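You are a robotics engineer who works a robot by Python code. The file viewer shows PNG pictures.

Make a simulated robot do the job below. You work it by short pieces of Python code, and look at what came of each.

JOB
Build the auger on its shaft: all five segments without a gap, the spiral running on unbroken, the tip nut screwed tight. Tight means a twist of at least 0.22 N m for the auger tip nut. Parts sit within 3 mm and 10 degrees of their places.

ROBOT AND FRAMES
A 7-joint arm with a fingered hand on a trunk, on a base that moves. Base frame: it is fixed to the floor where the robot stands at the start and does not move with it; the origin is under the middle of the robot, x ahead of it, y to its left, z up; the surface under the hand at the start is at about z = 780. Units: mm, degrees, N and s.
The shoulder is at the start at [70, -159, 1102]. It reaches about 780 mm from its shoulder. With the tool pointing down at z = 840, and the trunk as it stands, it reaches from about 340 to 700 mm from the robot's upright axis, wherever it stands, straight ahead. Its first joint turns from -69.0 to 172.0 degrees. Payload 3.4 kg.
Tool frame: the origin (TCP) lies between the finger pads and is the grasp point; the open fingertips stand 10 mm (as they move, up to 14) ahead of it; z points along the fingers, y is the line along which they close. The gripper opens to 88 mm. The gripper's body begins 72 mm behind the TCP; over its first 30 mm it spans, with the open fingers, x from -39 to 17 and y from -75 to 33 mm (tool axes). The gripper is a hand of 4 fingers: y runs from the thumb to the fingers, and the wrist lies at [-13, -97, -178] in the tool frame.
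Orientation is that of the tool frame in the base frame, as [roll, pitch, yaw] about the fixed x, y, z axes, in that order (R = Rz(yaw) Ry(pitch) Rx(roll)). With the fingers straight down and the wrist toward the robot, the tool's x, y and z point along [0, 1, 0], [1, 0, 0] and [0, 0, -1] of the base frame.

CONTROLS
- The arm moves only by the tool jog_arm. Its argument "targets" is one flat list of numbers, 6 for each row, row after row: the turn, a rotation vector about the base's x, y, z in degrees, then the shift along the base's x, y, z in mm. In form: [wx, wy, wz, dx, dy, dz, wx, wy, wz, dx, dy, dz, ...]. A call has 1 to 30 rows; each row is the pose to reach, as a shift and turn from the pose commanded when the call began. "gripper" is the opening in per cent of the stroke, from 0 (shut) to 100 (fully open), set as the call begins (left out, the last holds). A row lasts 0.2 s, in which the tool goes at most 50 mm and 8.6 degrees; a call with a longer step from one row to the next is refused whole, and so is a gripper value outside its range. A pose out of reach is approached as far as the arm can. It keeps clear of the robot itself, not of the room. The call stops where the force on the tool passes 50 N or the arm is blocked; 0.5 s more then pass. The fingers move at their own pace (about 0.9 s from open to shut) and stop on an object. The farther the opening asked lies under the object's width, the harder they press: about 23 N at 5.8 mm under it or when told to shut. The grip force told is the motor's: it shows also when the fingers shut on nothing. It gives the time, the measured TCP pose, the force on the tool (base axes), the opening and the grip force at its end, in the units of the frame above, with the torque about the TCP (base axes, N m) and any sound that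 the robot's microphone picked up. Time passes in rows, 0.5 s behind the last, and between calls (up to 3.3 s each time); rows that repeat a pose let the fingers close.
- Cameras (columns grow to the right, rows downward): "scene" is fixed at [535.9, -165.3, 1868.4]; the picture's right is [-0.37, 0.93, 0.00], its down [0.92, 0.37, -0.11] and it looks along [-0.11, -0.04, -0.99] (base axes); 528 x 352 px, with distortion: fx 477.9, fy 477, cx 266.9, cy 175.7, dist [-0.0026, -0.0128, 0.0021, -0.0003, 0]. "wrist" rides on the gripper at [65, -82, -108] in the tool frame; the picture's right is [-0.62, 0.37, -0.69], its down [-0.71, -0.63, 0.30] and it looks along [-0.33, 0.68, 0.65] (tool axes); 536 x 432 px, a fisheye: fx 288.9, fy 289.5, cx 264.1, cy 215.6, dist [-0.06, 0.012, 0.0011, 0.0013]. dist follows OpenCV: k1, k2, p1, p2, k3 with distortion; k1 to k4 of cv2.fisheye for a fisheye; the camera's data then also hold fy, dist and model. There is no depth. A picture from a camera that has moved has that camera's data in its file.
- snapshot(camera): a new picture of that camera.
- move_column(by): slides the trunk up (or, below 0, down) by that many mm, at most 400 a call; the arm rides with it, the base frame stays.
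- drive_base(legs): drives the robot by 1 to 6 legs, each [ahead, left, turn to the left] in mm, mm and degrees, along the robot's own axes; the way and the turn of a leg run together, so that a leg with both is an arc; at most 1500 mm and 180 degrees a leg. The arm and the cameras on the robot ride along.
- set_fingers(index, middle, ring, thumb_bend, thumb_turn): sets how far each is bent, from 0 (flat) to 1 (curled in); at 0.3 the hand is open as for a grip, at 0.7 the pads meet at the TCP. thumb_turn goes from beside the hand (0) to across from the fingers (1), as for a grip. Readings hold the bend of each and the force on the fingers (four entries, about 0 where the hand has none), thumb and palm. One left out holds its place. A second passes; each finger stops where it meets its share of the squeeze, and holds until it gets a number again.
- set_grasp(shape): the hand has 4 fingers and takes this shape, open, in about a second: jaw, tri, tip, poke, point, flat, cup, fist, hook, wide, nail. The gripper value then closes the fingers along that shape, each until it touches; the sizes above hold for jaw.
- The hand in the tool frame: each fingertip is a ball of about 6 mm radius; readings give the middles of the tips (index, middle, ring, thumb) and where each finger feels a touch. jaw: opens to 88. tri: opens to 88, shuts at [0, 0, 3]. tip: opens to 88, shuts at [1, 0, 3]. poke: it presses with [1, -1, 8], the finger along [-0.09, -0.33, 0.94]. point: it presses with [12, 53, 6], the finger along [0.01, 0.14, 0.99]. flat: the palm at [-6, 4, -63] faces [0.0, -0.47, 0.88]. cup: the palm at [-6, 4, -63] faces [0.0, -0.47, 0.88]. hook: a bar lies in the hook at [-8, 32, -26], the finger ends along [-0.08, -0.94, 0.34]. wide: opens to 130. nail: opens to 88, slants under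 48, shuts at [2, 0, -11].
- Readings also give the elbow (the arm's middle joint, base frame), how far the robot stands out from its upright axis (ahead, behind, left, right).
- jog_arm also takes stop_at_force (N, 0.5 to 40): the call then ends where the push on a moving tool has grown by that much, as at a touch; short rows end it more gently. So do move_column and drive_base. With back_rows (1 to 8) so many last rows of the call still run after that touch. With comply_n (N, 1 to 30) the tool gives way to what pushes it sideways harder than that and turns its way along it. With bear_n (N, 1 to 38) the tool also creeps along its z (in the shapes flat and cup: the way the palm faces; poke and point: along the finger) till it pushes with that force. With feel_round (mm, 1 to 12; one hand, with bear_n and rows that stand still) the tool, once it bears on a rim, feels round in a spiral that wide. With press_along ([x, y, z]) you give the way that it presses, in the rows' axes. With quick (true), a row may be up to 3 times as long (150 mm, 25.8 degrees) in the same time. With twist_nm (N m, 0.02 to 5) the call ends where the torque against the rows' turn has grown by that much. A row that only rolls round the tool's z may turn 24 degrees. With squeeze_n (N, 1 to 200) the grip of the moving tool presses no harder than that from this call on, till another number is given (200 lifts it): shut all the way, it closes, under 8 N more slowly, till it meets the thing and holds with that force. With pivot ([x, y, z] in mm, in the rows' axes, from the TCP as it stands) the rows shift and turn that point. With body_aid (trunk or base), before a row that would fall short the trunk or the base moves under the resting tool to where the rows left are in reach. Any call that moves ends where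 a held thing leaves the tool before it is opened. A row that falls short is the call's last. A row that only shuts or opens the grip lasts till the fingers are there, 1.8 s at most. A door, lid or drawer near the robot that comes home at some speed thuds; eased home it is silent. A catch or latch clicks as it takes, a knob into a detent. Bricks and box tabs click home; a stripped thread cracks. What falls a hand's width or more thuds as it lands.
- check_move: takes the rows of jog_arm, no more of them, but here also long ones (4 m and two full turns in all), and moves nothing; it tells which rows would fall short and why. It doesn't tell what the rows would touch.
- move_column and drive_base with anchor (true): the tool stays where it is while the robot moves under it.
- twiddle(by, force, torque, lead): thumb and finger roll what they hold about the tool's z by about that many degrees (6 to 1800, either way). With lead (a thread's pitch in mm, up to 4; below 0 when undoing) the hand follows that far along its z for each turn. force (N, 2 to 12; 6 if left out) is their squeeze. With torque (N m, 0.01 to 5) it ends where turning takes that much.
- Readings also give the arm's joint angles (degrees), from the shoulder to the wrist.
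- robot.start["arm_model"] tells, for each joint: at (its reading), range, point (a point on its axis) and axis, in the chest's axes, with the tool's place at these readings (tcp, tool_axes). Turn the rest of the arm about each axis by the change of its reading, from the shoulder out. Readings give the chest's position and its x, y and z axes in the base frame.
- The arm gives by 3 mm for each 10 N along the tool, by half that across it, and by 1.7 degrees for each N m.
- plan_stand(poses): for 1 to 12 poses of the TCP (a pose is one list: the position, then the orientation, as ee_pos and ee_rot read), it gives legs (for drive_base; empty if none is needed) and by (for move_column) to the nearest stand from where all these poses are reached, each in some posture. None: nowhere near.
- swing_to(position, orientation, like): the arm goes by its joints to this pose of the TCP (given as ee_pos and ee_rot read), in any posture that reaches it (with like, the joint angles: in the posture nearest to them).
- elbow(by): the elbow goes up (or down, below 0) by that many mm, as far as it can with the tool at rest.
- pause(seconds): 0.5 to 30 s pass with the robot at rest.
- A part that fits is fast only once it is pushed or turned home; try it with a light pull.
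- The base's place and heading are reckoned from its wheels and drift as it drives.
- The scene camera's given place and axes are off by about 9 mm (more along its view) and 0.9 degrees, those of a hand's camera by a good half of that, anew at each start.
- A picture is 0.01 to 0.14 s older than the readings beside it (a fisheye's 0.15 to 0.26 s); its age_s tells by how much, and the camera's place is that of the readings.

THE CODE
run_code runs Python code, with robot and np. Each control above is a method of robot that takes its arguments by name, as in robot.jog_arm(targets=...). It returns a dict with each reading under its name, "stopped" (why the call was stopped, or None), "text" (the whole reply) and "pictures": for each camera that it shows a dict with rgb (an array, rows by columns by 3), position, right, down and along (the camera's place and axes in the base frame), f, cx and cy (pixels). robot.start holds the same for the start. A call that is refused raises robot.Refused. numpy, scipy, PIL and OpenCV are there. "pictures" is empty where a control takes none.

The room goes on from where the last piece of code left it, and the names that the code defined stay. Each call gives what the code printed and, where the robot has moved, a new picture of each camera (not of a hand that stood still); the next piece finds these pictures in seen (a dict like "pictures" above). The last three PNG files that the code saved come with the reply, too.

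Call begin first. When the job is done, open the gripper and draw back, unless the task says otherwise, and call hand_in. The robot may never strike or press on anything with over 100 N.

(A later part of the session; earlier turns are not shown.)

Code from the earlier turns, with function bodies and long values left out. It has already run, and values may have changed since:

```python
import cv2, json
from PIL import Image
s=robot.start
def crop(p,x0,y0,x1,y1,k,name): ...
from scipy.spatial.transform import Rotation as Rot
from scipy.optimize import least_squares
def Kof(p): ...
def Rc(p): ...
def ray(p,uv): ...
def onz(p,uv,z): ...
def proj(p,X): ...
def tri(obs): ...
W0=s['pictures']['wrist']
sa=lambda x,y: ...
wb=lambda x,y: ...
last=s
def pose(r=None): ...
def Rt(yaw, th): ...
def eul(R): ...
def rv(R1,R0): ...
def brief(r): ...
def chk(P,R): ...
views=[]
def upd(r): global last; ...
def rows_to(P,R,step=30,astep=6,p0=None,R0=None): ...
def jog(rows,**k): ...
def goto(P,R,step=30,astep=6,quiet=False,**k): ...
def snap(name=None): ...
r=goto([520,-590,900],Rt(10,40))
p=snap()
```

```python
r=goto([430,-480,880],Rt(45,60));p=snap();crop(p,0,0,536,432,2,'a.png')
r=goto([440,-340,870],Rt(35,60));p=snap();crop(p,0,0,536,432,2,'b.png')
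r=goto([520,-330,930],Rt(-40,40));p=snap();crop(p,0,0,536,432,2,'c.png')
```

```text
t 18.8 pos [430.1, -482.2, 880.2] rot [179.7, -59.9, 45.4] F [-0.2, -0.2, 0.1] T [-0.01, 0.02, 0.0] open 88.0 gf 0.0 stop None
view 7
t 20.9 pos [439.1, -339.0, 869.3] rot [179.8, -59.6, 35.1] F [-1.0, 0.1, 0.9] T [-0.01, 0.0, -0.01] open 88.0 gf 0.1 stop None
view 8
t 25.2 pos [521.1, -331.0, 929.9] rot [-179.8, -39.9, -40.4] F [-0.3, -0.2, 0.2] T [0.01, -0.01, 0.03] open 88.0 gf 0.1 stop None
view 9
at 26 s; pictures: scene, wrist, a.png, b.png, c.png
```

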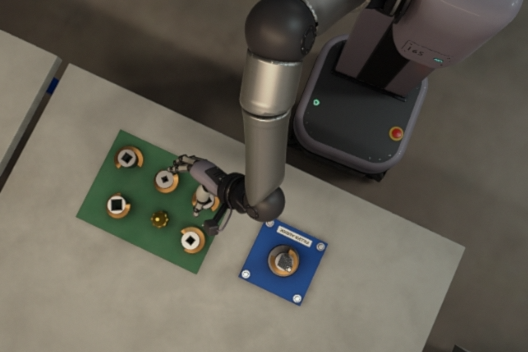

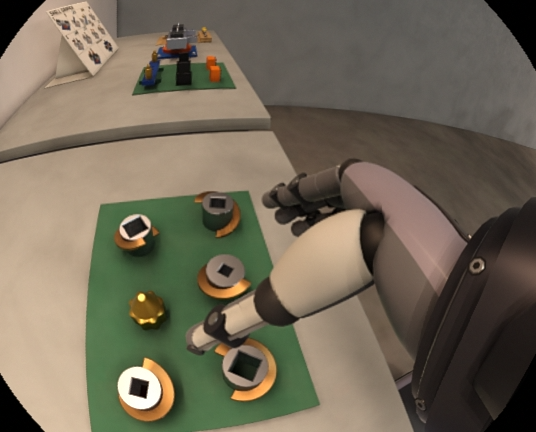

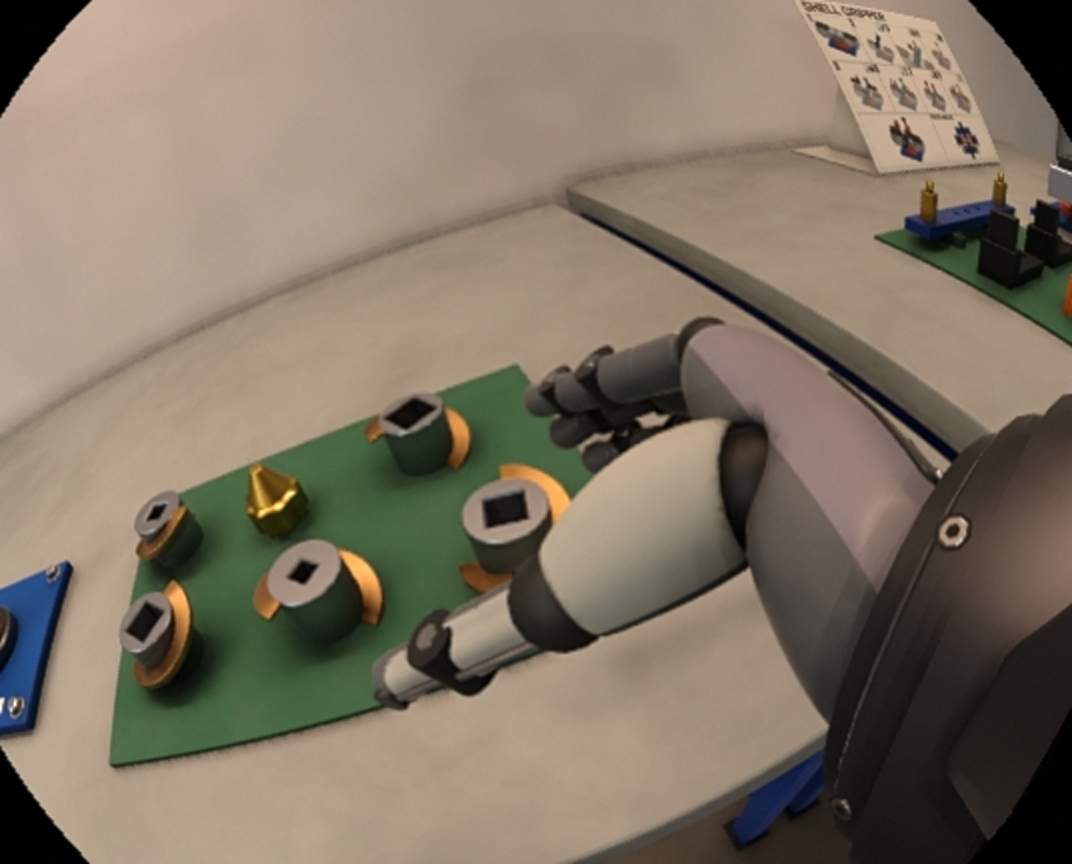

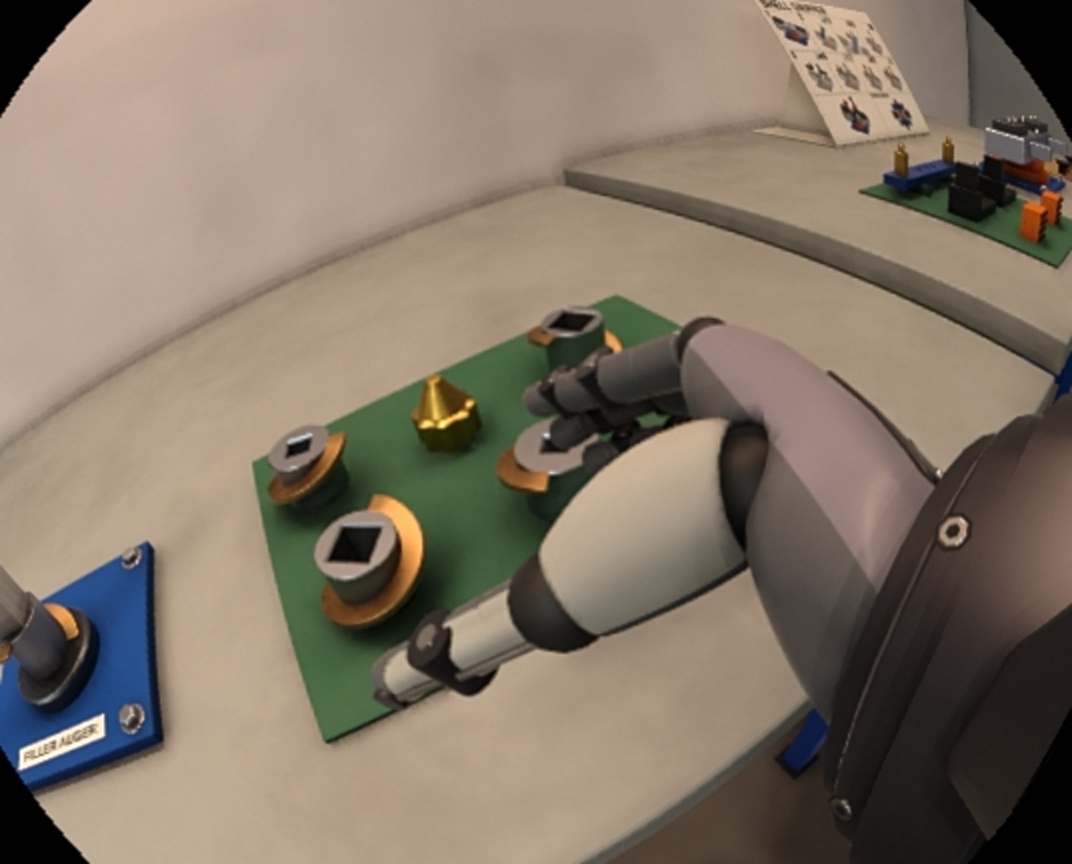

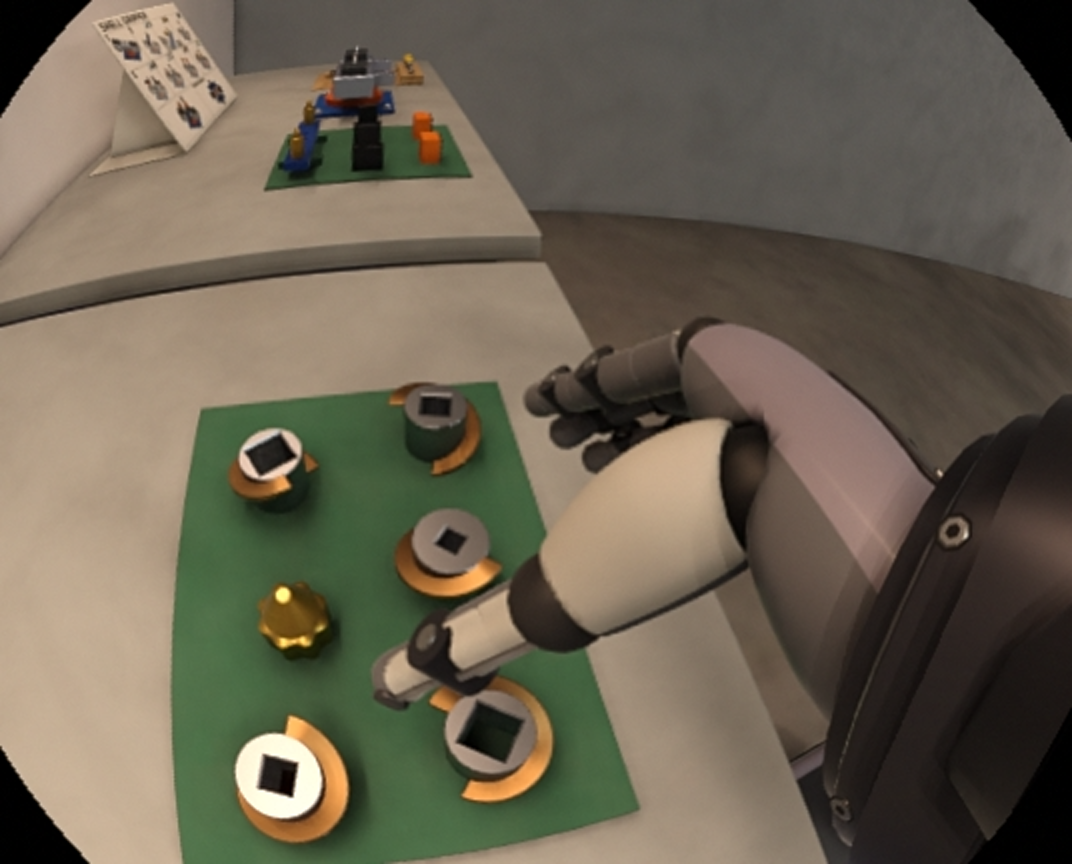

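```python
h2=lambda x,y:((x+.5)/2-.5,(y+.5)/2-.5)
OB={0:{'tip':wb(752,168),'b1':wb(360,568),'b2':wb(113,316),'b3':wb(323,98),'b4':wb(533,334),'A':wb(686,776),'B':wb(834,898),'C':wb(948,997),'D':wb(993,797),'nut':wb(890,712),'M1':wb(474,826),'M2':wb(915,1115),'M3':wb(1061,769),'M4':wb(723,421)},
1:{'b1':(258,342),'b2':(187,380),'b3':(153,316),'b4':(217,286),'M4':(250,248),'M1':(324,333)}}
raw={2:{'M4':(396,457),'M3':(638,310),'M1':(622,642),'b2':(257,818),'b3':(168,657),'b4':(315,557),'tip':(76,362),'E':(487,438)},
3:{'M4':(506,381),'M3':(838,326),'M1':(622,672),'b1':(383,623),'b2':(159,654),'b4':(364,446),'tip':(106,143),'D':(828,347),'C':(941,430)},
4:{'M3':(428,367),'M4':(71,651),'D':(409,436),'E':(141,660),'A':(289,806),'nut':(278,551)},
5:{'M3':(248,492),'M2':(608,671),'D':(213,623),'nut':(97,789)},
6:{'M3':(214,546),'M2':(568,845),'D':(144,713)},
7:{'M3':(518,365),'M1':(110,765),'D':(411,413),'C':(505,509),'B':(304,572),'A':(146,621),'E':(158,512)},
8:{'M3':(617,295),'M4':(252,464),'M1':(327,741),'D':(572,321),'A':(355,545),'E':(298,446)},
9:{'M3':(201,409),'M2':(497,382),'M1':(639,809),'D':(270,454),'C':(435,405),'B':(451,541),'A':(490,730),'E':(278,776),'nut':(283,595)}}
for v,d in raw.items(): OB[v]={k:h2(*a) for k,a in d.items()}
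names=sorted({k for d in OB.values() for k in d})
def corr(p,he,dv=np.zeros(6)):
    R=Rc(p);U,_,Vt=np.linalg.svd(R);R=U@Vt
    q=dict(p);q['position']=np.array(p['position'])+R@he[3:]+dv[3:]
    R2=Rot.from_rotvec(dv[:3],degrees=True).as_matrix()@R@Rot.from_rotvec(he[:3],degrees=True).as_matrix()
    q['right'],q['down'],q['along']=R2.T
    return q
X0=np.array([tri([(views[v],np.array(d[n])) for v,d in OB.items() if n in d])[0] for n in names])
def res(x,det=False):
    he=x[:6];X=x[6:].reshape(-1,3);o=[]
    for v,d in OB.items():
        q=corr(views[v],he);e=proj(q,[X[names.index(n)] for n in d])-np.array(list(d.values()))
        if det: print(v,np.round(e,1).tolist())
        o.append(e.ravel())
    return np.r_[np.concatenate(o)/0.5,he[:3]/0.6,he[3:]/4]
sol=least_squares(res,np.r_[np.zeros(6),X0.ravel()],loss='soft_l1')
HE=sol.x[:6];print('he',HE);res(sol.x,True)
PT=dict(zip(names,sol.x[6:].reshape(-1,3)))
for k,v in PT.items():print(k,v)
print(np.sqrt(np.diag(np.linalg.inv(sol.jac.T@sol.jac)))[:12])
for p in views:
    P,R=p['tcp'];print(R.T@(p['position']-P),R.T@p['along'])
```

```text
he [ 0.41 -0.18 -0.19  4.27  5.53 -3.79]
0 [[-0.7, -0.1], [0.9, 0.3], [0.0, -0.0], [0.1, -0.3], [0.3, -0.0], [0.1, 0.2], [-0.1, -0.2], [0.3, -0.3], [0.2, -0.3], [-0.2, -0.0], [-0.0, 0.2], [-0.2, -0.1], [0.2, -0.6], [-0.2, -0.3]]
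1 [[-0.8, -0.1], [-0.2, -0.2], [0.2, 0.8], [-0.0, 0.3], [-0.2, 1.1], [-0.7, 0.8]]
2 [[0.1, -0.3], [-0.7, -0.3], [-0.5, -1.0], [0.1, -0.4], [0.0, -0.3], [-0.1, -0.2], [0.2, -1.0], [0.3, -0.2]]
3 [[0.9, 1.4], [0.7, 0.7], [0.8, 0.3], [-0.0, 0.3], [-0.3, 0.5], [0.0, 0.2], [-0.2, 0.3], [0.4, 0.7], [0.1, 0.6]]
4 [[-0.9, -0.6], [-0.5, -0.1], [-0.6, -0.5], [-0.8, -0.4], [-0.7, -0.2], [-1.2, -0.2]]
5 [[0.0, -0.0], [-0.2, -0.3], [0.0, -0.4], [0.3, -0.2]]
6 [[0.7, 0.4], [0.2, 0.3], [0.5, 0.9]]
7 [[-0.1, 0.2], [0.4, 0.3], [-0.1, 0.4], [-0.0, -0.2], [0.0, 0.0], [0.2, 1.1], [-0.1, 0.7]]
8 [[0.0, -0.3], [-0.1, -0.3], [-1.0, -0.3], [-0.1, -0.4], [0.5, -0.8], [0.5, 0.2]]
9 [[0.0, 0.0], [-0.1, 0.1], [0.1, -0.1], [-0.3, 0.1], [0.1, 0.1], [0.0, -0.1], [0.8, 0.7], [0.0, 0.1], [0.4, -0.0]]
A [ 522.   -301.42  814.49]
B [ 514.23 -399.88  815.35]
C [ 502.04 -495.72  816.09]
D [ 604.38 -475.13  815.28]
E [ 615.9  -297.01  814.25]
M1 [ 463.44 -247.28  782.77]
M2 [ 446.18 -544.81  783.81]
M3 [ 664.74 -559.18  782.95]
M4 [ 680.93 -259.95  782.21]
b1 [ 515.63 -151.42  794.75]
b2 [522.62 -27.7  793.52]
b3 [645.06 -34.79 793.8 ]
b4 [ 637.76 -158.12  794.62]
nut [ 599.09 -379.1   824.14]
tip [ 581.96  -93.37 1008.48]
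[0.08 0.09 0.08 0.61 0.89 0.6  0.59 0.45 0.92 0.45 0.43 0.81]
[  65.23  -80.99 -109.09] [-0.33  0.68  0.65]
[  64.33  -81.46 -110.33] [-0.32  0.68  0.65]
[  65.86  -81.58 -107.84] [-0.33  0.68  0.65]
[  65.44  -81.84 -109.09] [-0.32  0.69  0.65]
[  64.35  -80.65 -108.55] [-0.32  0.69  0.65]
[  65.96  -82.67 -108.82] [-0.32  0.68  0.65]
[  67.13  -79.33 -107.68] [-0.32  0.68  0.65]
[  66.63  -81.98 -107.56] [-0.33  0.69  0.65]
[  65.99  -81.76 -107.55] [-0.33  0.68  0.65]
[  65.15  -82.61 -109.35] [-0.32  0.68  0.65]
at 26 s; pictures: none, as the robot has not moved
```

```python
Ct=np.mean([p['tcp'][1].T@(p['position']-p['tcp'][0]) for p in views],0)
Rct=Rot.from_matrix([p['tcp'][1].T@Rc(p) for p in views]).mean().as_matrix()
for p in views: print(rv(p['tcp'][1].T@Rc(p),Rct))
def fromtcp(p):
    q=dict(p);P,R=p['tcp'];q['position']=P+R@Ct;q['right'],q['down'],q['along']=(R@Rct).T;return q
c1=sol.cost
vs=views;views=[fromtcp(p) for p in vs]
sol2=least_squares(res,sol.x,loss='soft_l1');views=vs
print(c1,sol2.cost,sol2.x[:6],Ct)
crop(views[3],30,55,180,305,5,'a.png')
crop(views[2],20,165,190,375,6,'b.png')
```

```text
[-0.01  0.01  0.2 ]
[ 0.11  0.05 -0.04]
[ 0.07 -0.03  0.05]
[-0.03  0.02 -0.1 ]
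[-0.04 -0.01 -0.07]
[-0.01  0.05 -0.07]
[0.09 0.07 0.08]
[-0.22 -0.11 -0.02]
[-0.03 -0.1   0.05]
[ 0.08  0.05 -0.07]
43.54860212440046 46.13834084100519 [ 0.28 -0.12 -0.03  4.82  5.99 -3.19] [  65.61  -81.48 -108.59]
at 26 s; pictures: a.png, b.png
```

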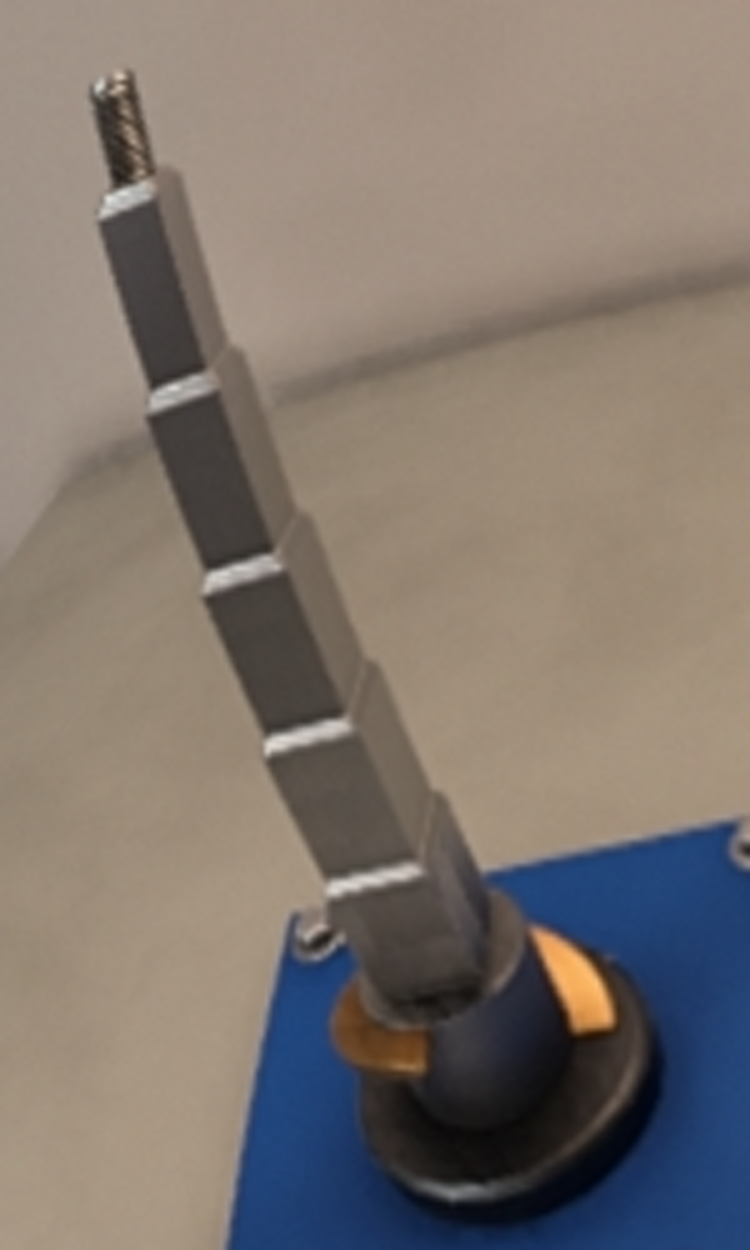

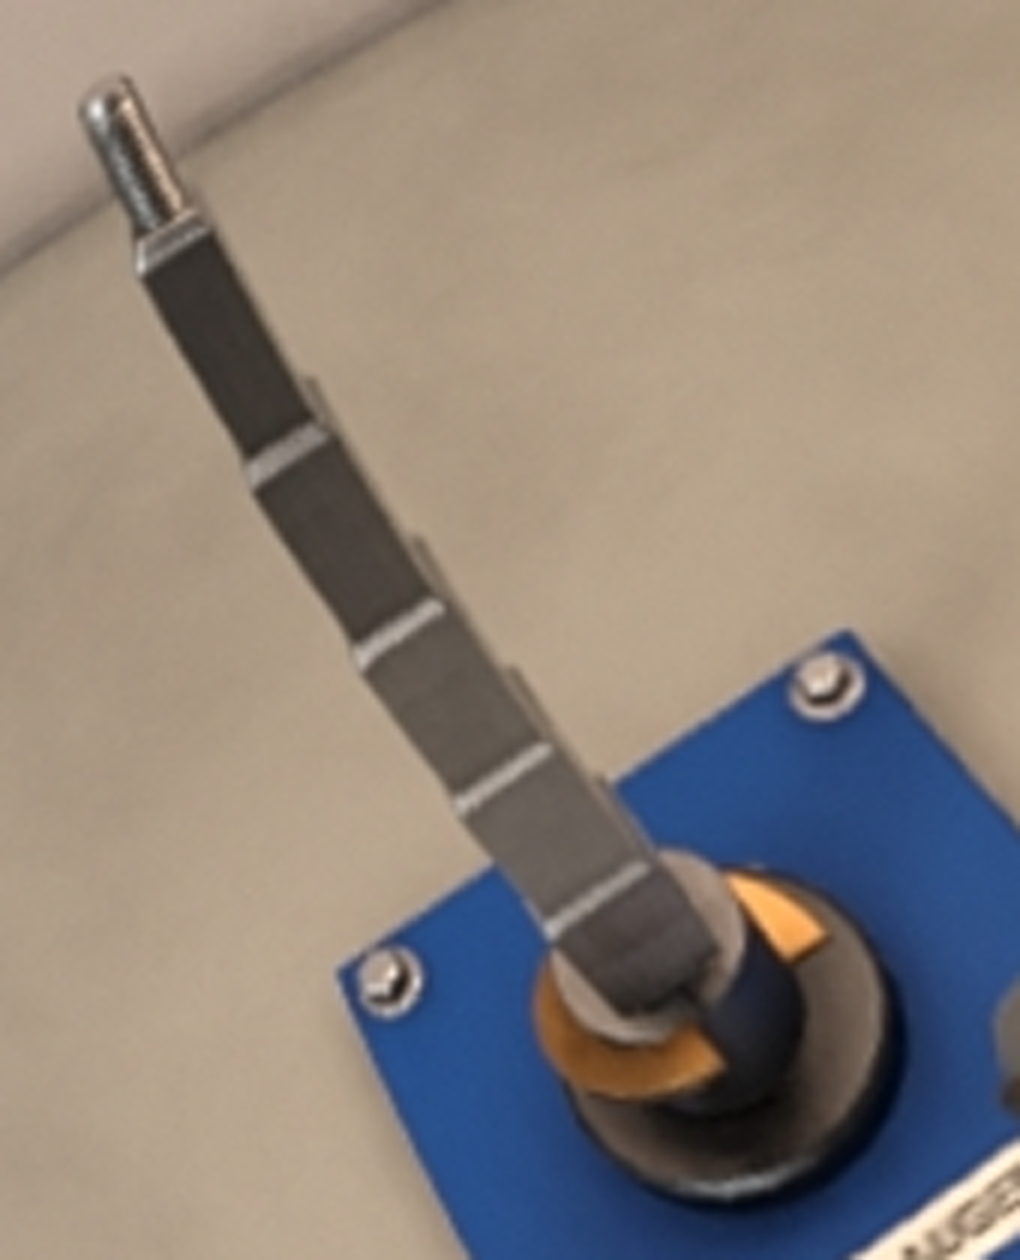

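```python
def avgcam(p):
    q=fromtcp(p);o=dict(p);o['position']=(np.array(p['position'])+q['position'])/2
    R=Rot.from_matrix([Rc(p),Rc(q)]).mean().as_matrix();o['right'],o['down'],o['along']=R.T;return o
vs=views;views=[avgcam(p) for p in vs]
sol=least_squares(res,sol.x,loss='soft_l1');views=vs
HE=sol.x[:6];PT=dict(zip(names,sol.x[6:].reshape(-1,3)));print(sol.cost,HE)
for k,v in PT.items():print(k,v)
cam=lambda p:corr(avgcam(p),HE)
def cz(x0,y0,k): return lambda x,y:((x+.5)/k-.5+x0,(y+.5)/k-.5+y0)
c3=cz(30,55,5);c2=cz(20,165,6)
# lower corners of the chamfers on the face toward the robot: left(+y), right(-y), steps 1..5
L3=[(328,896),(265,757),(203,597),(148,416),(98,220)];R3=[(423,877),(351,733),(284,573),(220,391),(160,198)]
L2=[(548,938),(457,812),(357,668),(249,488),(141,275)];R2=[(650,872),(552,751),(445,609),(328,438),(209,231)]
for i in range(5):
    l=tri([(cam(views[3]),np.array(c3(*L3[i]))),(cam(views[2]),np.array(c2(*L2[i])))]);r_=tri([(cam(views[3]),np.array(c3(*R3[i]))),(cam(views[2]),np.array(c2(*R2[i])))])
    print(i,l[0],r_[0],np.linalg.norm(l[0]-r_[0]),l[1],r_[1])
```

```text
31.838521093731302 [ 0.36 -0.15 -0.1   4.51  5.91 -3.39]
A [ 522.13 -301.4   813.92]
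B [ 513.71 -400.17  814.69]
C [ 501.41 -495.93  815.27]
D [ 603.62 -475.19  814.76]
E [ 615.44 -297.31  814.2 ]
M1 [ 463.24 -247.44  782.14]
M2 [ 445.39 -544.11  784.3 ]
M3 [ 663.47 -559.06  782.54]
M4 [ 680.57 -260.13  782.25]
b1 [ 515.68 -151.49  793.9 ]
b2 [522.85 -27.79 792.71]
b3 [645.98 -35.01 792.22]
b4 [ 638.1  -158.51  793.42]
nut [ 598.84 -379.51  823.58]
tip [ 582.27  -93.87 1007.7 ]
0 [572.32 -81.59 861.7 ] [ 569.88 -102.41  862.38] 20.973273201973342 [array([-0.2,  0.6]), array([-0.1, -0.6])] [array([-0.2,  0.5]), array([-0. , -0.5])]
1 [573.85 -82.98 893.61] [ 571.98 -100.98  894.27] 18.10026924573673 [array([ 0. , -0.1]), array([0. , 0.1])] [array([-0.1,  0.2]), array([-0. , -0.2])]
2 [575.01 -84.17 925.26] [575.22 -99.59 924.53] 15.431806375954432 [array([ 0., -0.]), array([0., 0.])] [array([-0. ,  0.1]), array([ 0. , -0.1])]
3 [577.01 -85.71 956.89] [577.93 -98.41 955.95] 12.764641485442041 [array([-0. ,  0.1]), array([ 0. , -0.1])] [array([-0.3,  0.6]), array([ 0.1, -0.6])]
4 [576.8  -87.76 989.29] [578.87 -97.68 988.22] 10.197341972935195 [array([-0.1,  0.2]), array([ 0. , -0.3])] [array([-0.3,  0.5]), array([ 0.1, -0.6])]
at 26 s; pictures: none, as the robot has not moved
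```

```python
def rect(q,c,half=36,k=5,Rb=np.eye(3)):
    # top view: up = +x, left = +y
    n=int(2*half*k);u=(np.arange(n)+.5)/k-half
    Y,X=np.meshgrid(-u,-u)
    P=np.array(c)+np.c_[X.ravel(),Y.ravel(),np.zeros(n*n)]@Rb.T
    uv=proj(q,P).astype(np.float32).reshape(n,n,2)
    return cv2.remap(q['rgb'],uv[...,0],uv[...,1],cv2.INTER_CUBIC)
def tile(ims,nc,name):
    while len(ims)%nc: ims.append(np.zeros_like(ims[0]))
    Image.fromarray(np.vstack([np.hstack(ims[i:i+nc]) for i in range(0,len(ims),nc)])).save(name)
sel=[('A',4),('A',9),('A',8),('B',9),('B',7),('C',7),('C',9),('D',5),('D',6),('D',4),('E',9),('E',4)]
ims=[]
for n,v in sel:
    im=rect(cam(views[v]),np.r_[PT[n][:2],814.5]);cv2.putText(im,f'{n}{v}',(5,20),0,.7,(255,255,255),2);ims.append(im)
tile(ims,4,'a.png')
```

```text
at 26 s; pictures: a.png
```

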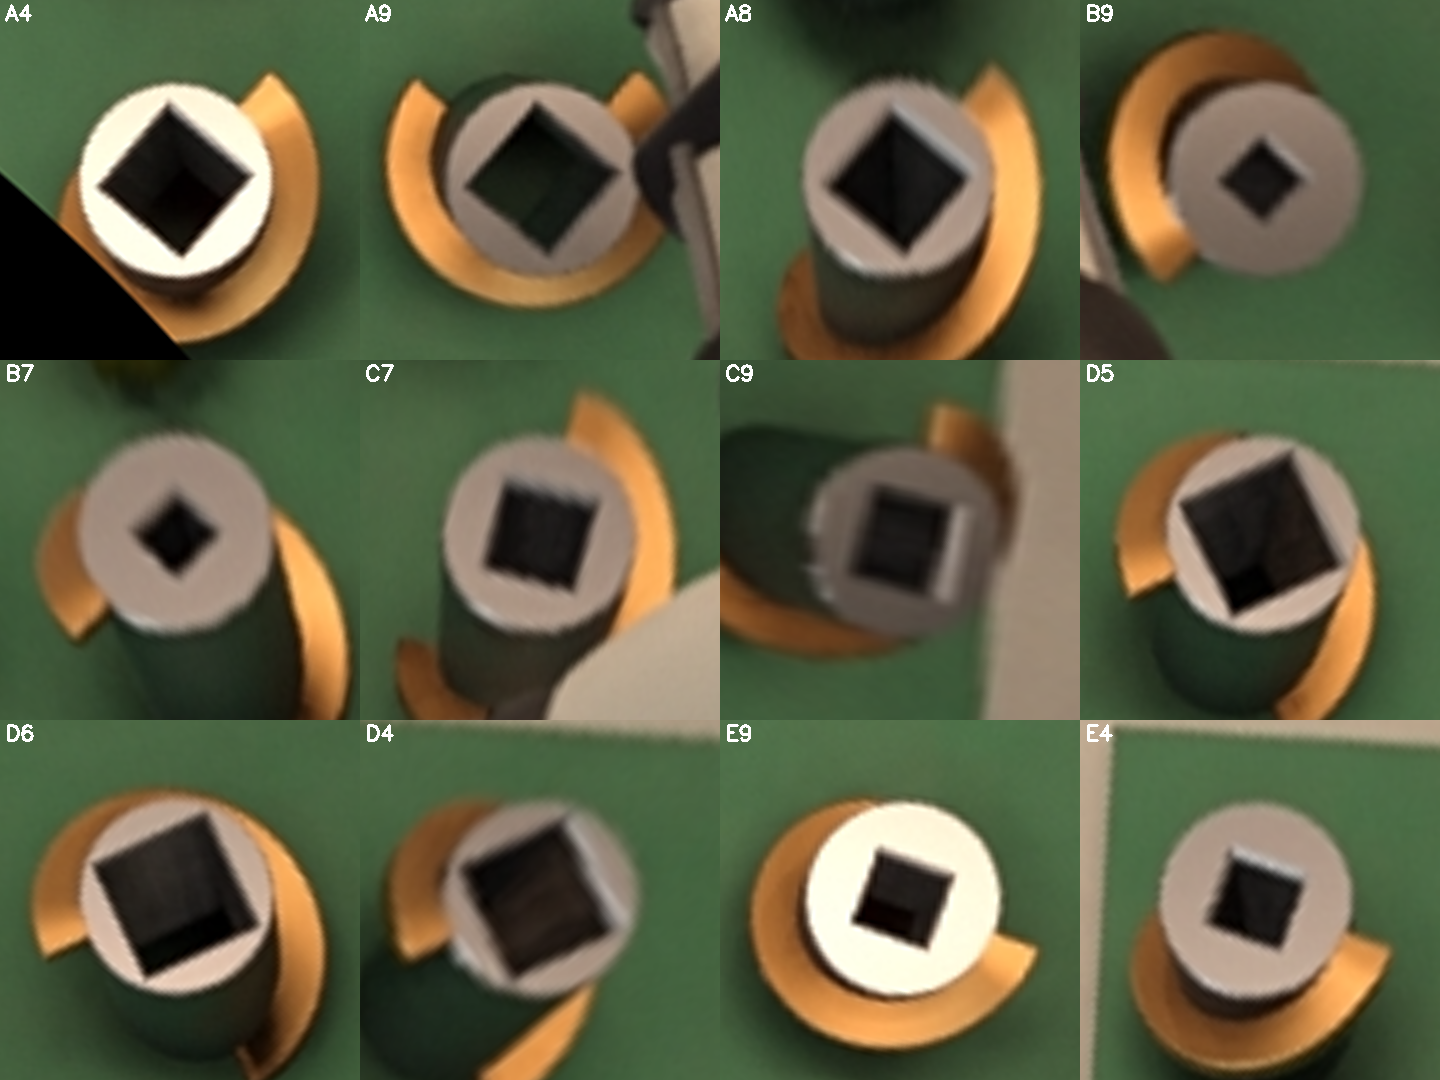

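```python
r=goto([500,-350,1100],Rt(0,45))
r=goto([560,-330,1280],Rt(25,45))
r=upd(robot.set_grasp(shape='tri'));print(r['text'])
for g in (70,43):
    r=jog([np.zeros(6)]*4,gripper=g);print(g,r['opening'],r['bend'],r['fingertips'])
sc=r['pictures']['scene'];u=proj(sc,r['ee_pos'])[0].astype(int);print(u)
crop(sc,max(0,u[0]-90),max(0,u[1]-170),u[0]+120,u[1]+40,5,'a.png')
crop(r['pictures']['wrist'],130,120,450,380,4,'b.png')
```

```text
t 28.0 pos [499.3, -348.5, 1100.9] rot [-180.0, -45.2, 0.2] F [-0.5, 0.9, -0.7] T [0.03, 0.03, 0.01] open 88.0 gf 0.1 stop None
t 30.1 pos [560.8, -331.3, 1279.6] rot [-180.0, -45.2, 24.9] F [0.6, -0.9, 0.1] T [-0.02, 0.02, -0.02] open 88.0 gf 0.1 stop None
time: 31.0
ee_pos: [560.8, -331.2, 1279.7]
ee_rot: [180.0, -45.3, 24.8]
contact_force: [-0.4, 0.9, 0.2]
ft_torque: [0.0, -0.03, 0.0]
opening: 86.4
gripper_force: 0.0
shape: tri
bend: [0.31, 0.3, 0.92, 0.3, 0.97]
finger forces: [0.0, 0.0, 0.0, 0.0, 0.0, 0.1]
fingertips: [[6.7, 49.4, 1.7], [-7.8, 50.4, 3.2], [-20.7, -5.0, -41.8], [0.1, -50.5, 1.0]]
joint angles: [152.7, 58.3, 60.7, 84.8, 80.2, 76.9, -79.2]
elbow: [160.1, -381.0, 1247.0]
trunk travel left (down, up): [-725.0, 115.0]
robot x, y, heading: [-1.0, 1.0, 0.1]
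stands out: [597.0, 225.0, 226.0, 454.0]
chest position: [0.4, -2.5, 1102.4]
chest axes: [[1.0, 0.0, -0.0003], [0.0, 1.0, 0.0016], [0.0003, -0.0016, 1.0]]
70 63.3 [0.42, 0.42, 0.95, 0.41, 0.99] [[7.4, 37.3, 4.0], [-6.9, 36.9, 2.7], [-21.1, -6.9, -46.2], [-0.2, -37.0, 3.5]]
43 37.1 [0.52, 0.53, 0.95, 0.53, 1.0] [[7.0, 25.4, 4.2], [-7.1, 23.3, 3.0], [-21.1, -6.9, -46.2], [0.2, -25.6, 3.2]]
Traceback (most recent call last):
  File "code13", line 7, in <module>
    sc=r['pictures']['scene'];u=proj(sc,r['ee_pos'])[0].astype(int);print(u)
       ~~~~~~~~~~~~~^^^^^^^^^
KeyError: 'scene'
at 34 s; pictures: scene, wrist
```

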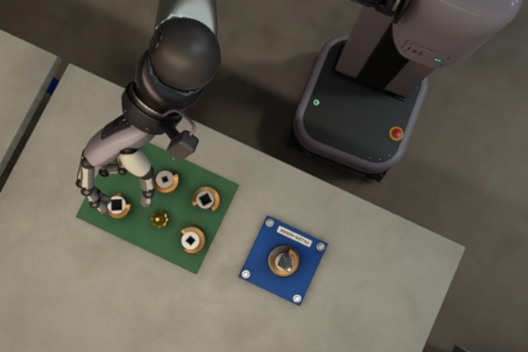

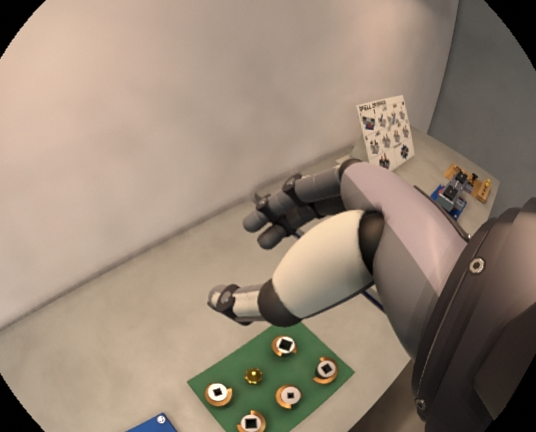

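```python
print(r['pictures'].keys())
sc=seen['scene'];u=proj(sc,r['ee_pos'])[0].astype(int);print(u)
crop(sc,40,40,230,230,6,'a.png')
crop(seen['wrist'],130,120,450,380,4,'b.png')
r=goto([600,-200,1380],Rt(25,45))
sc=robot.snapshot(camera='scene')['pictures']['scene'];u=proj(sc,r['ee_pos'])[0].astype(int);print(u)
crop(sc,max(0,u[0]-90),max(0,u[1]-170),u[0]+120,u[1]+40,5,'c.png')
```

```text
dict_keys([])
[134 198]
t 36.1 pos [600.9, -200.9, 1378.3] rot [179.6, -44.5, 25.7] F [0.0, 0.0, -0.6] T [0.03, 0.03, 0.02] open 37.1 gf 0.1 stop None
[210 277]
at 36 s; pictures: scene, wrist, a.png, b.png, c.png
```

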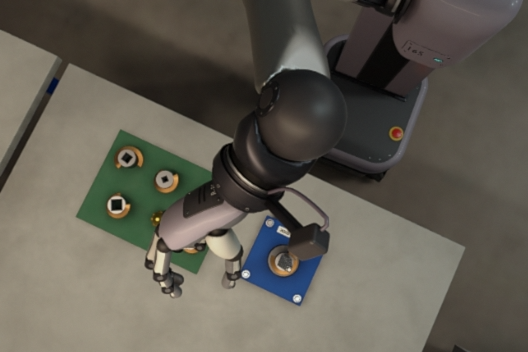

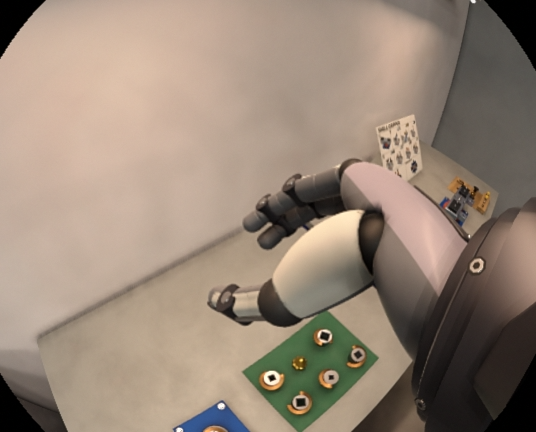

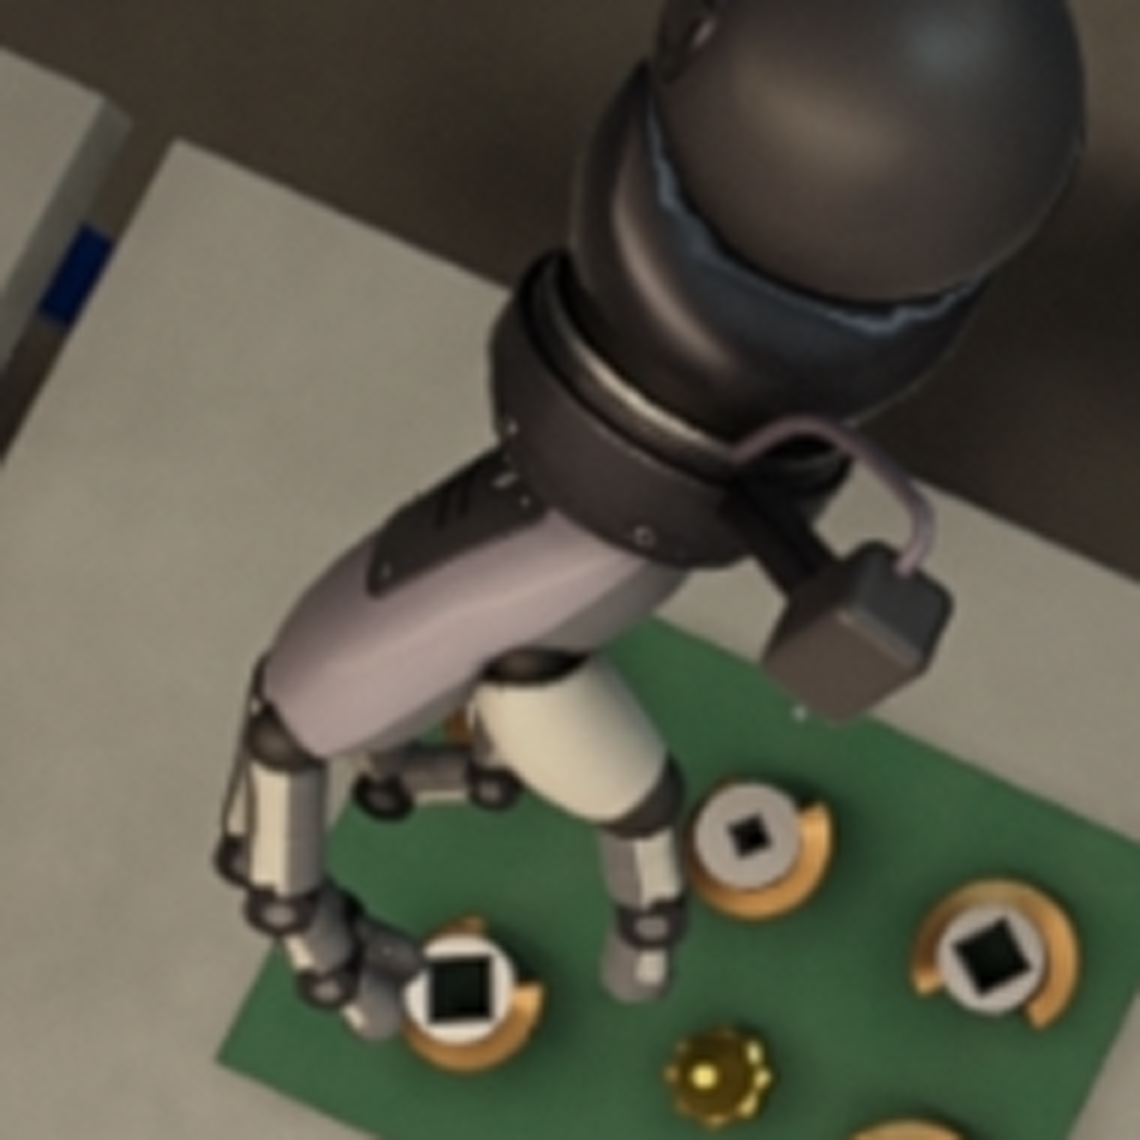

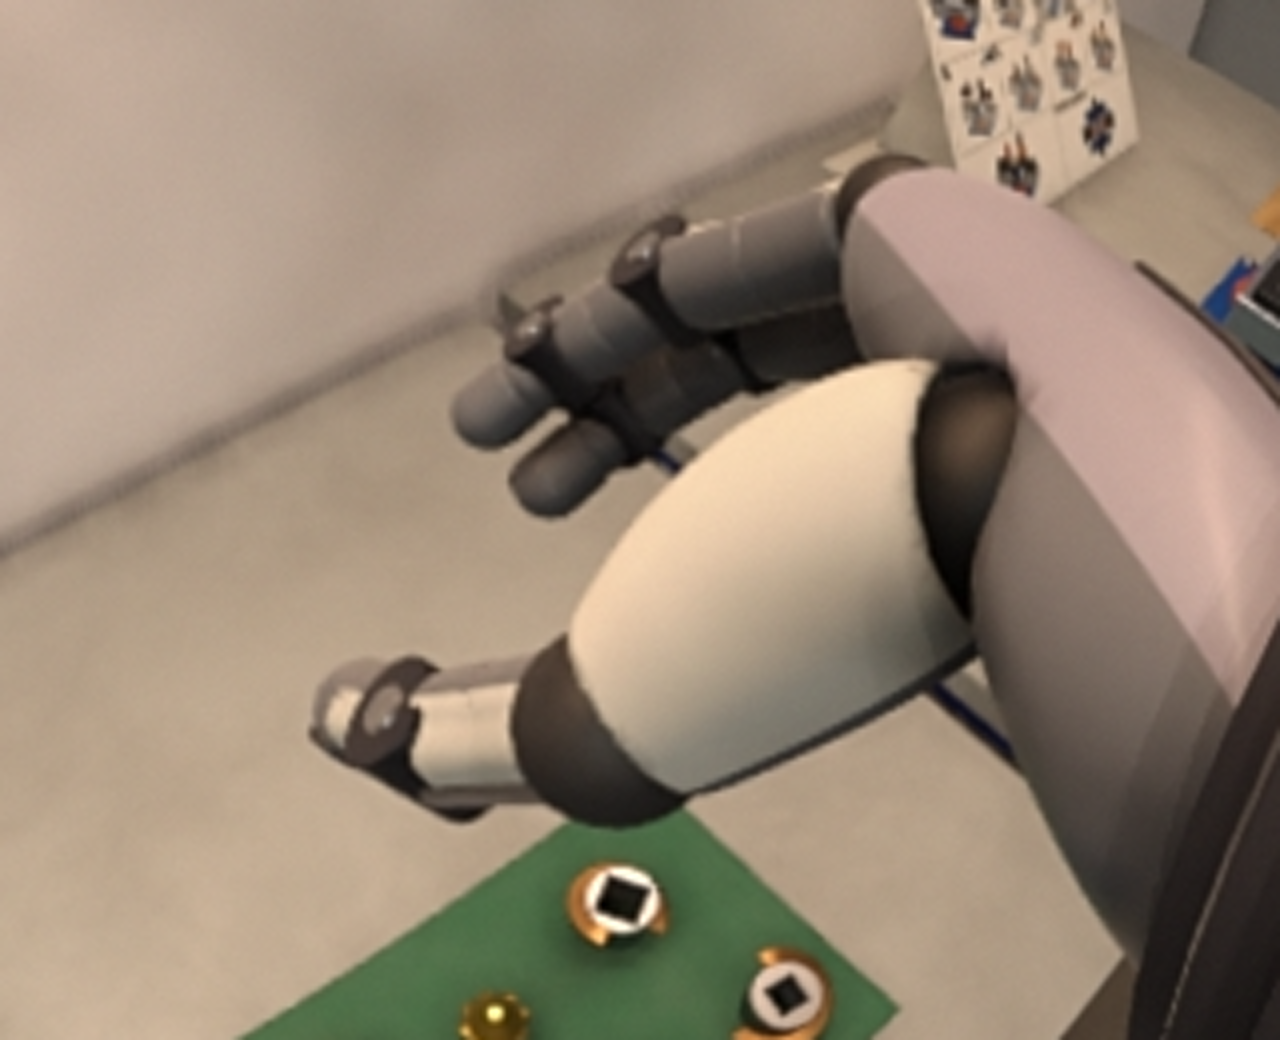

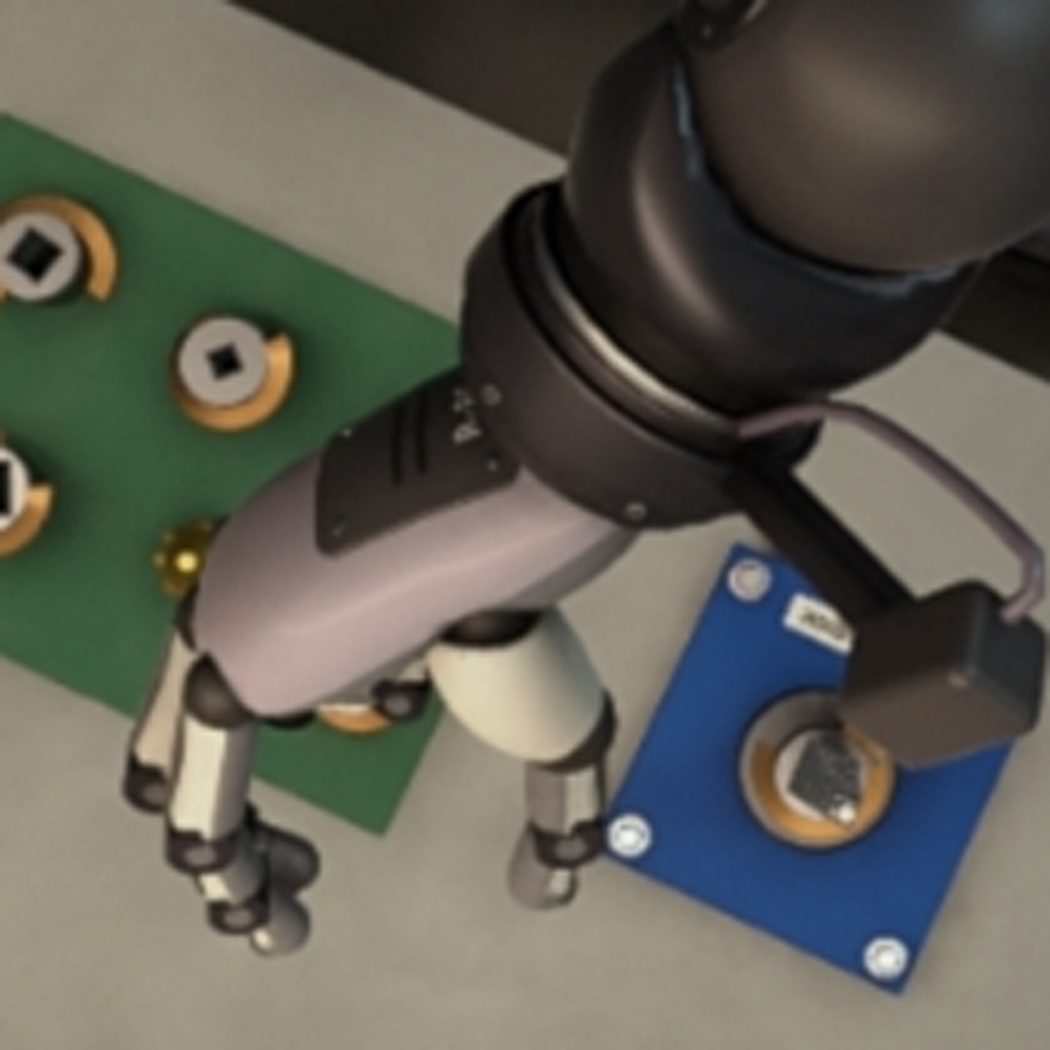

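```python
def toolcam(he=None,rgb=None):
    q=dict(views[0]);q['position']=Ct;q['right'],q['down'],q['along']=Rct.T
    if rgb is not None:q['rgb']=rgb
    return corr(q,HE if he is None else he)
p=snap();ft=np.array(last['fingertips']);print(ft)
def overlay(q,polys,box,k,name=None,rgb=None):
    x0,y0,x1,y1=box;im=cv2.resize((q['rgb'] if rgb is None else rgb)[y0:y1,x0:x1],None,fx=k,fy=k,interpolation=cv2.INTER_CUBIC).copy()
    for pts,col in polys:
        uv=(proj(q,pts)-[x0,y0]+.5)*k-.5
        cv2.polylines(im,[np.round(uv*16).astype(np.int32)],False,col,1,cv2.LINE_AA,4)
    if name: Image.fromarray(im).save(name)
    return im
def ballring(q,c,r=6):
    d=c-q['position'];d=d/np.linalg.norm(d);a=np.cross(d,[0,0,1]);a/=np.linalg.norm(a);b=np.cross(d,a);t=np.linspace(0,2*np.pi,40)
    return c+r*(np.outer(np.cos(t),a)+np.outer(np.sin(t),b))
ims=[]
for he in (np.zeros(6),HE):
    q=toolcam(he,p['rgb']);ims.append(overlay(q,[(ballring(q,ft[i]),(255,0,0)) for i in(0,1,3)],(190,195,300,320),7))
tile(ims,2,'a.png')
```

```text
view 10
[[  7.   25.4   4.2]
 [ -7.1  23.3   3. ]
 [-21.1  -6.9 -46.2]
 [  0.2 -25.6   3.2]]
at 37 s; pictures: scene, wrist, a.png
```

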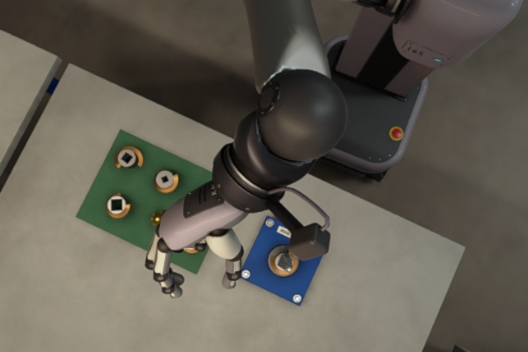

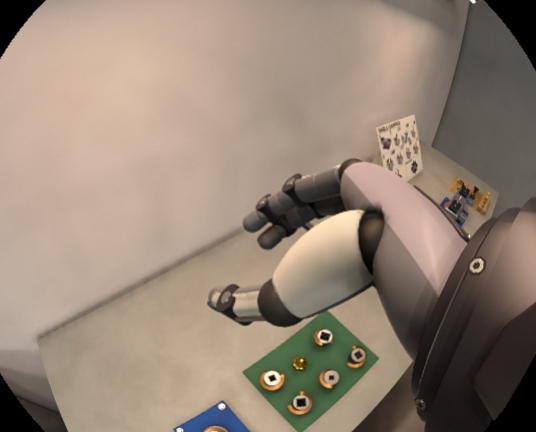

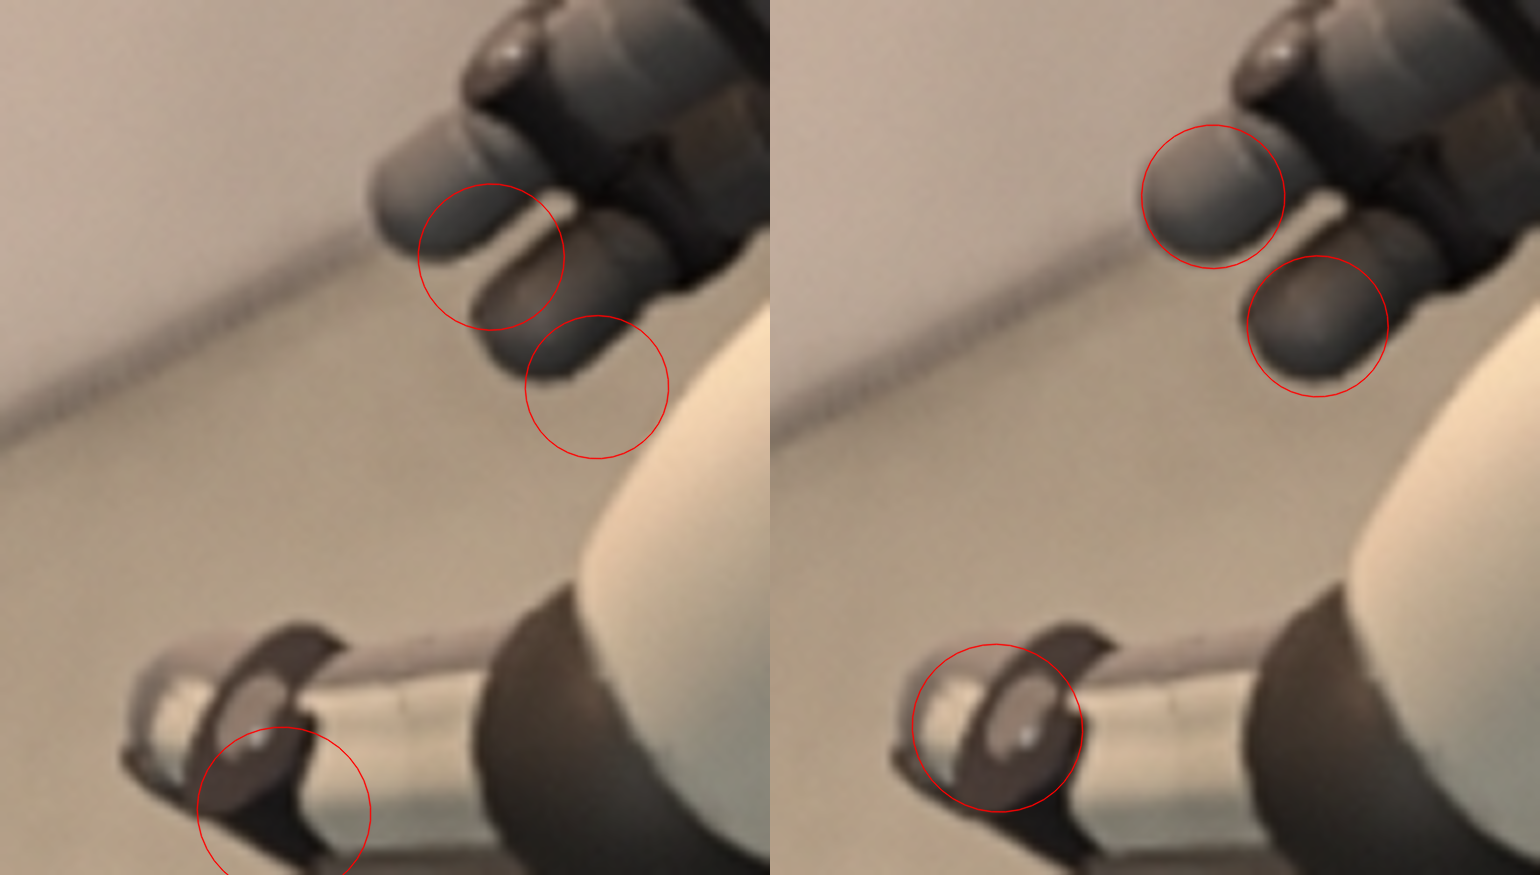

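```python
def Rz(a): return Rot.from_euler('z',a,degrees=True).as_matrix()
SW={'D':25,'A':22,'C':19,'E':16,'B':13}
ST={'A':-39.5,'B':136,'C':-12,'D':114.5,'E':-108.5}
def segpolys(c,R,w,Rf=29,z0=-32,z1=0):
    # frame: origin at top centre, x toward the flight's top end
    t=np.linspace(0,2*np.pi,60);cir=np.c_[19*np.cos(t),19*np.sin(t),0*t]
    sq=np.array([[1,1,0],[-1,1,0],[-1,-1,0],[1,-1,0],[1,1,0]])*w/2
    a=np.linspace(-1.5*np.pi,0,60);z=np.linspace(z0,z1,60)
    fl=np.r_[[[0,19,z0]],np.c_[Rf*np.cos(a),Rf*np.sin(a),z],[[19,0,z1]]]
    f=lambda P:np.array(c)+P@R.T
    return [(f(cir),(255,0,0)),(f(sq),(255,0,0)),(f(cir-[0,0,32]),(0,255,255)),(f(fl),(0,0,255))]
def around(q,c,h):
    u=proj(q,c)[0].astype(int);x0=int(np.clip(u[0]-h,0,q['rgb'].shape[1]-2*h));y0=int(np.clip(u[1]-h,0,q['rgb'].shape[0]-2*h));return (x0,y0,x0+2*h,y0+2*h)
ims=[]
for n,v in [('A',8),('A',9),('B',7),('D',5),('D',4),('E',8),('E',9),('C',9),('D',7)]:
    q=cam(views[v]);c=np.r_[PT[n][:2],814.5]
    ims.append(overlay(q,segpolys(c,Rz(ST[n]),SW[n]),around(q,c-[0,0,14],40),6))
tile(ims,3,'a.png')
```

```text
at 37 s; pictures: a.png
```

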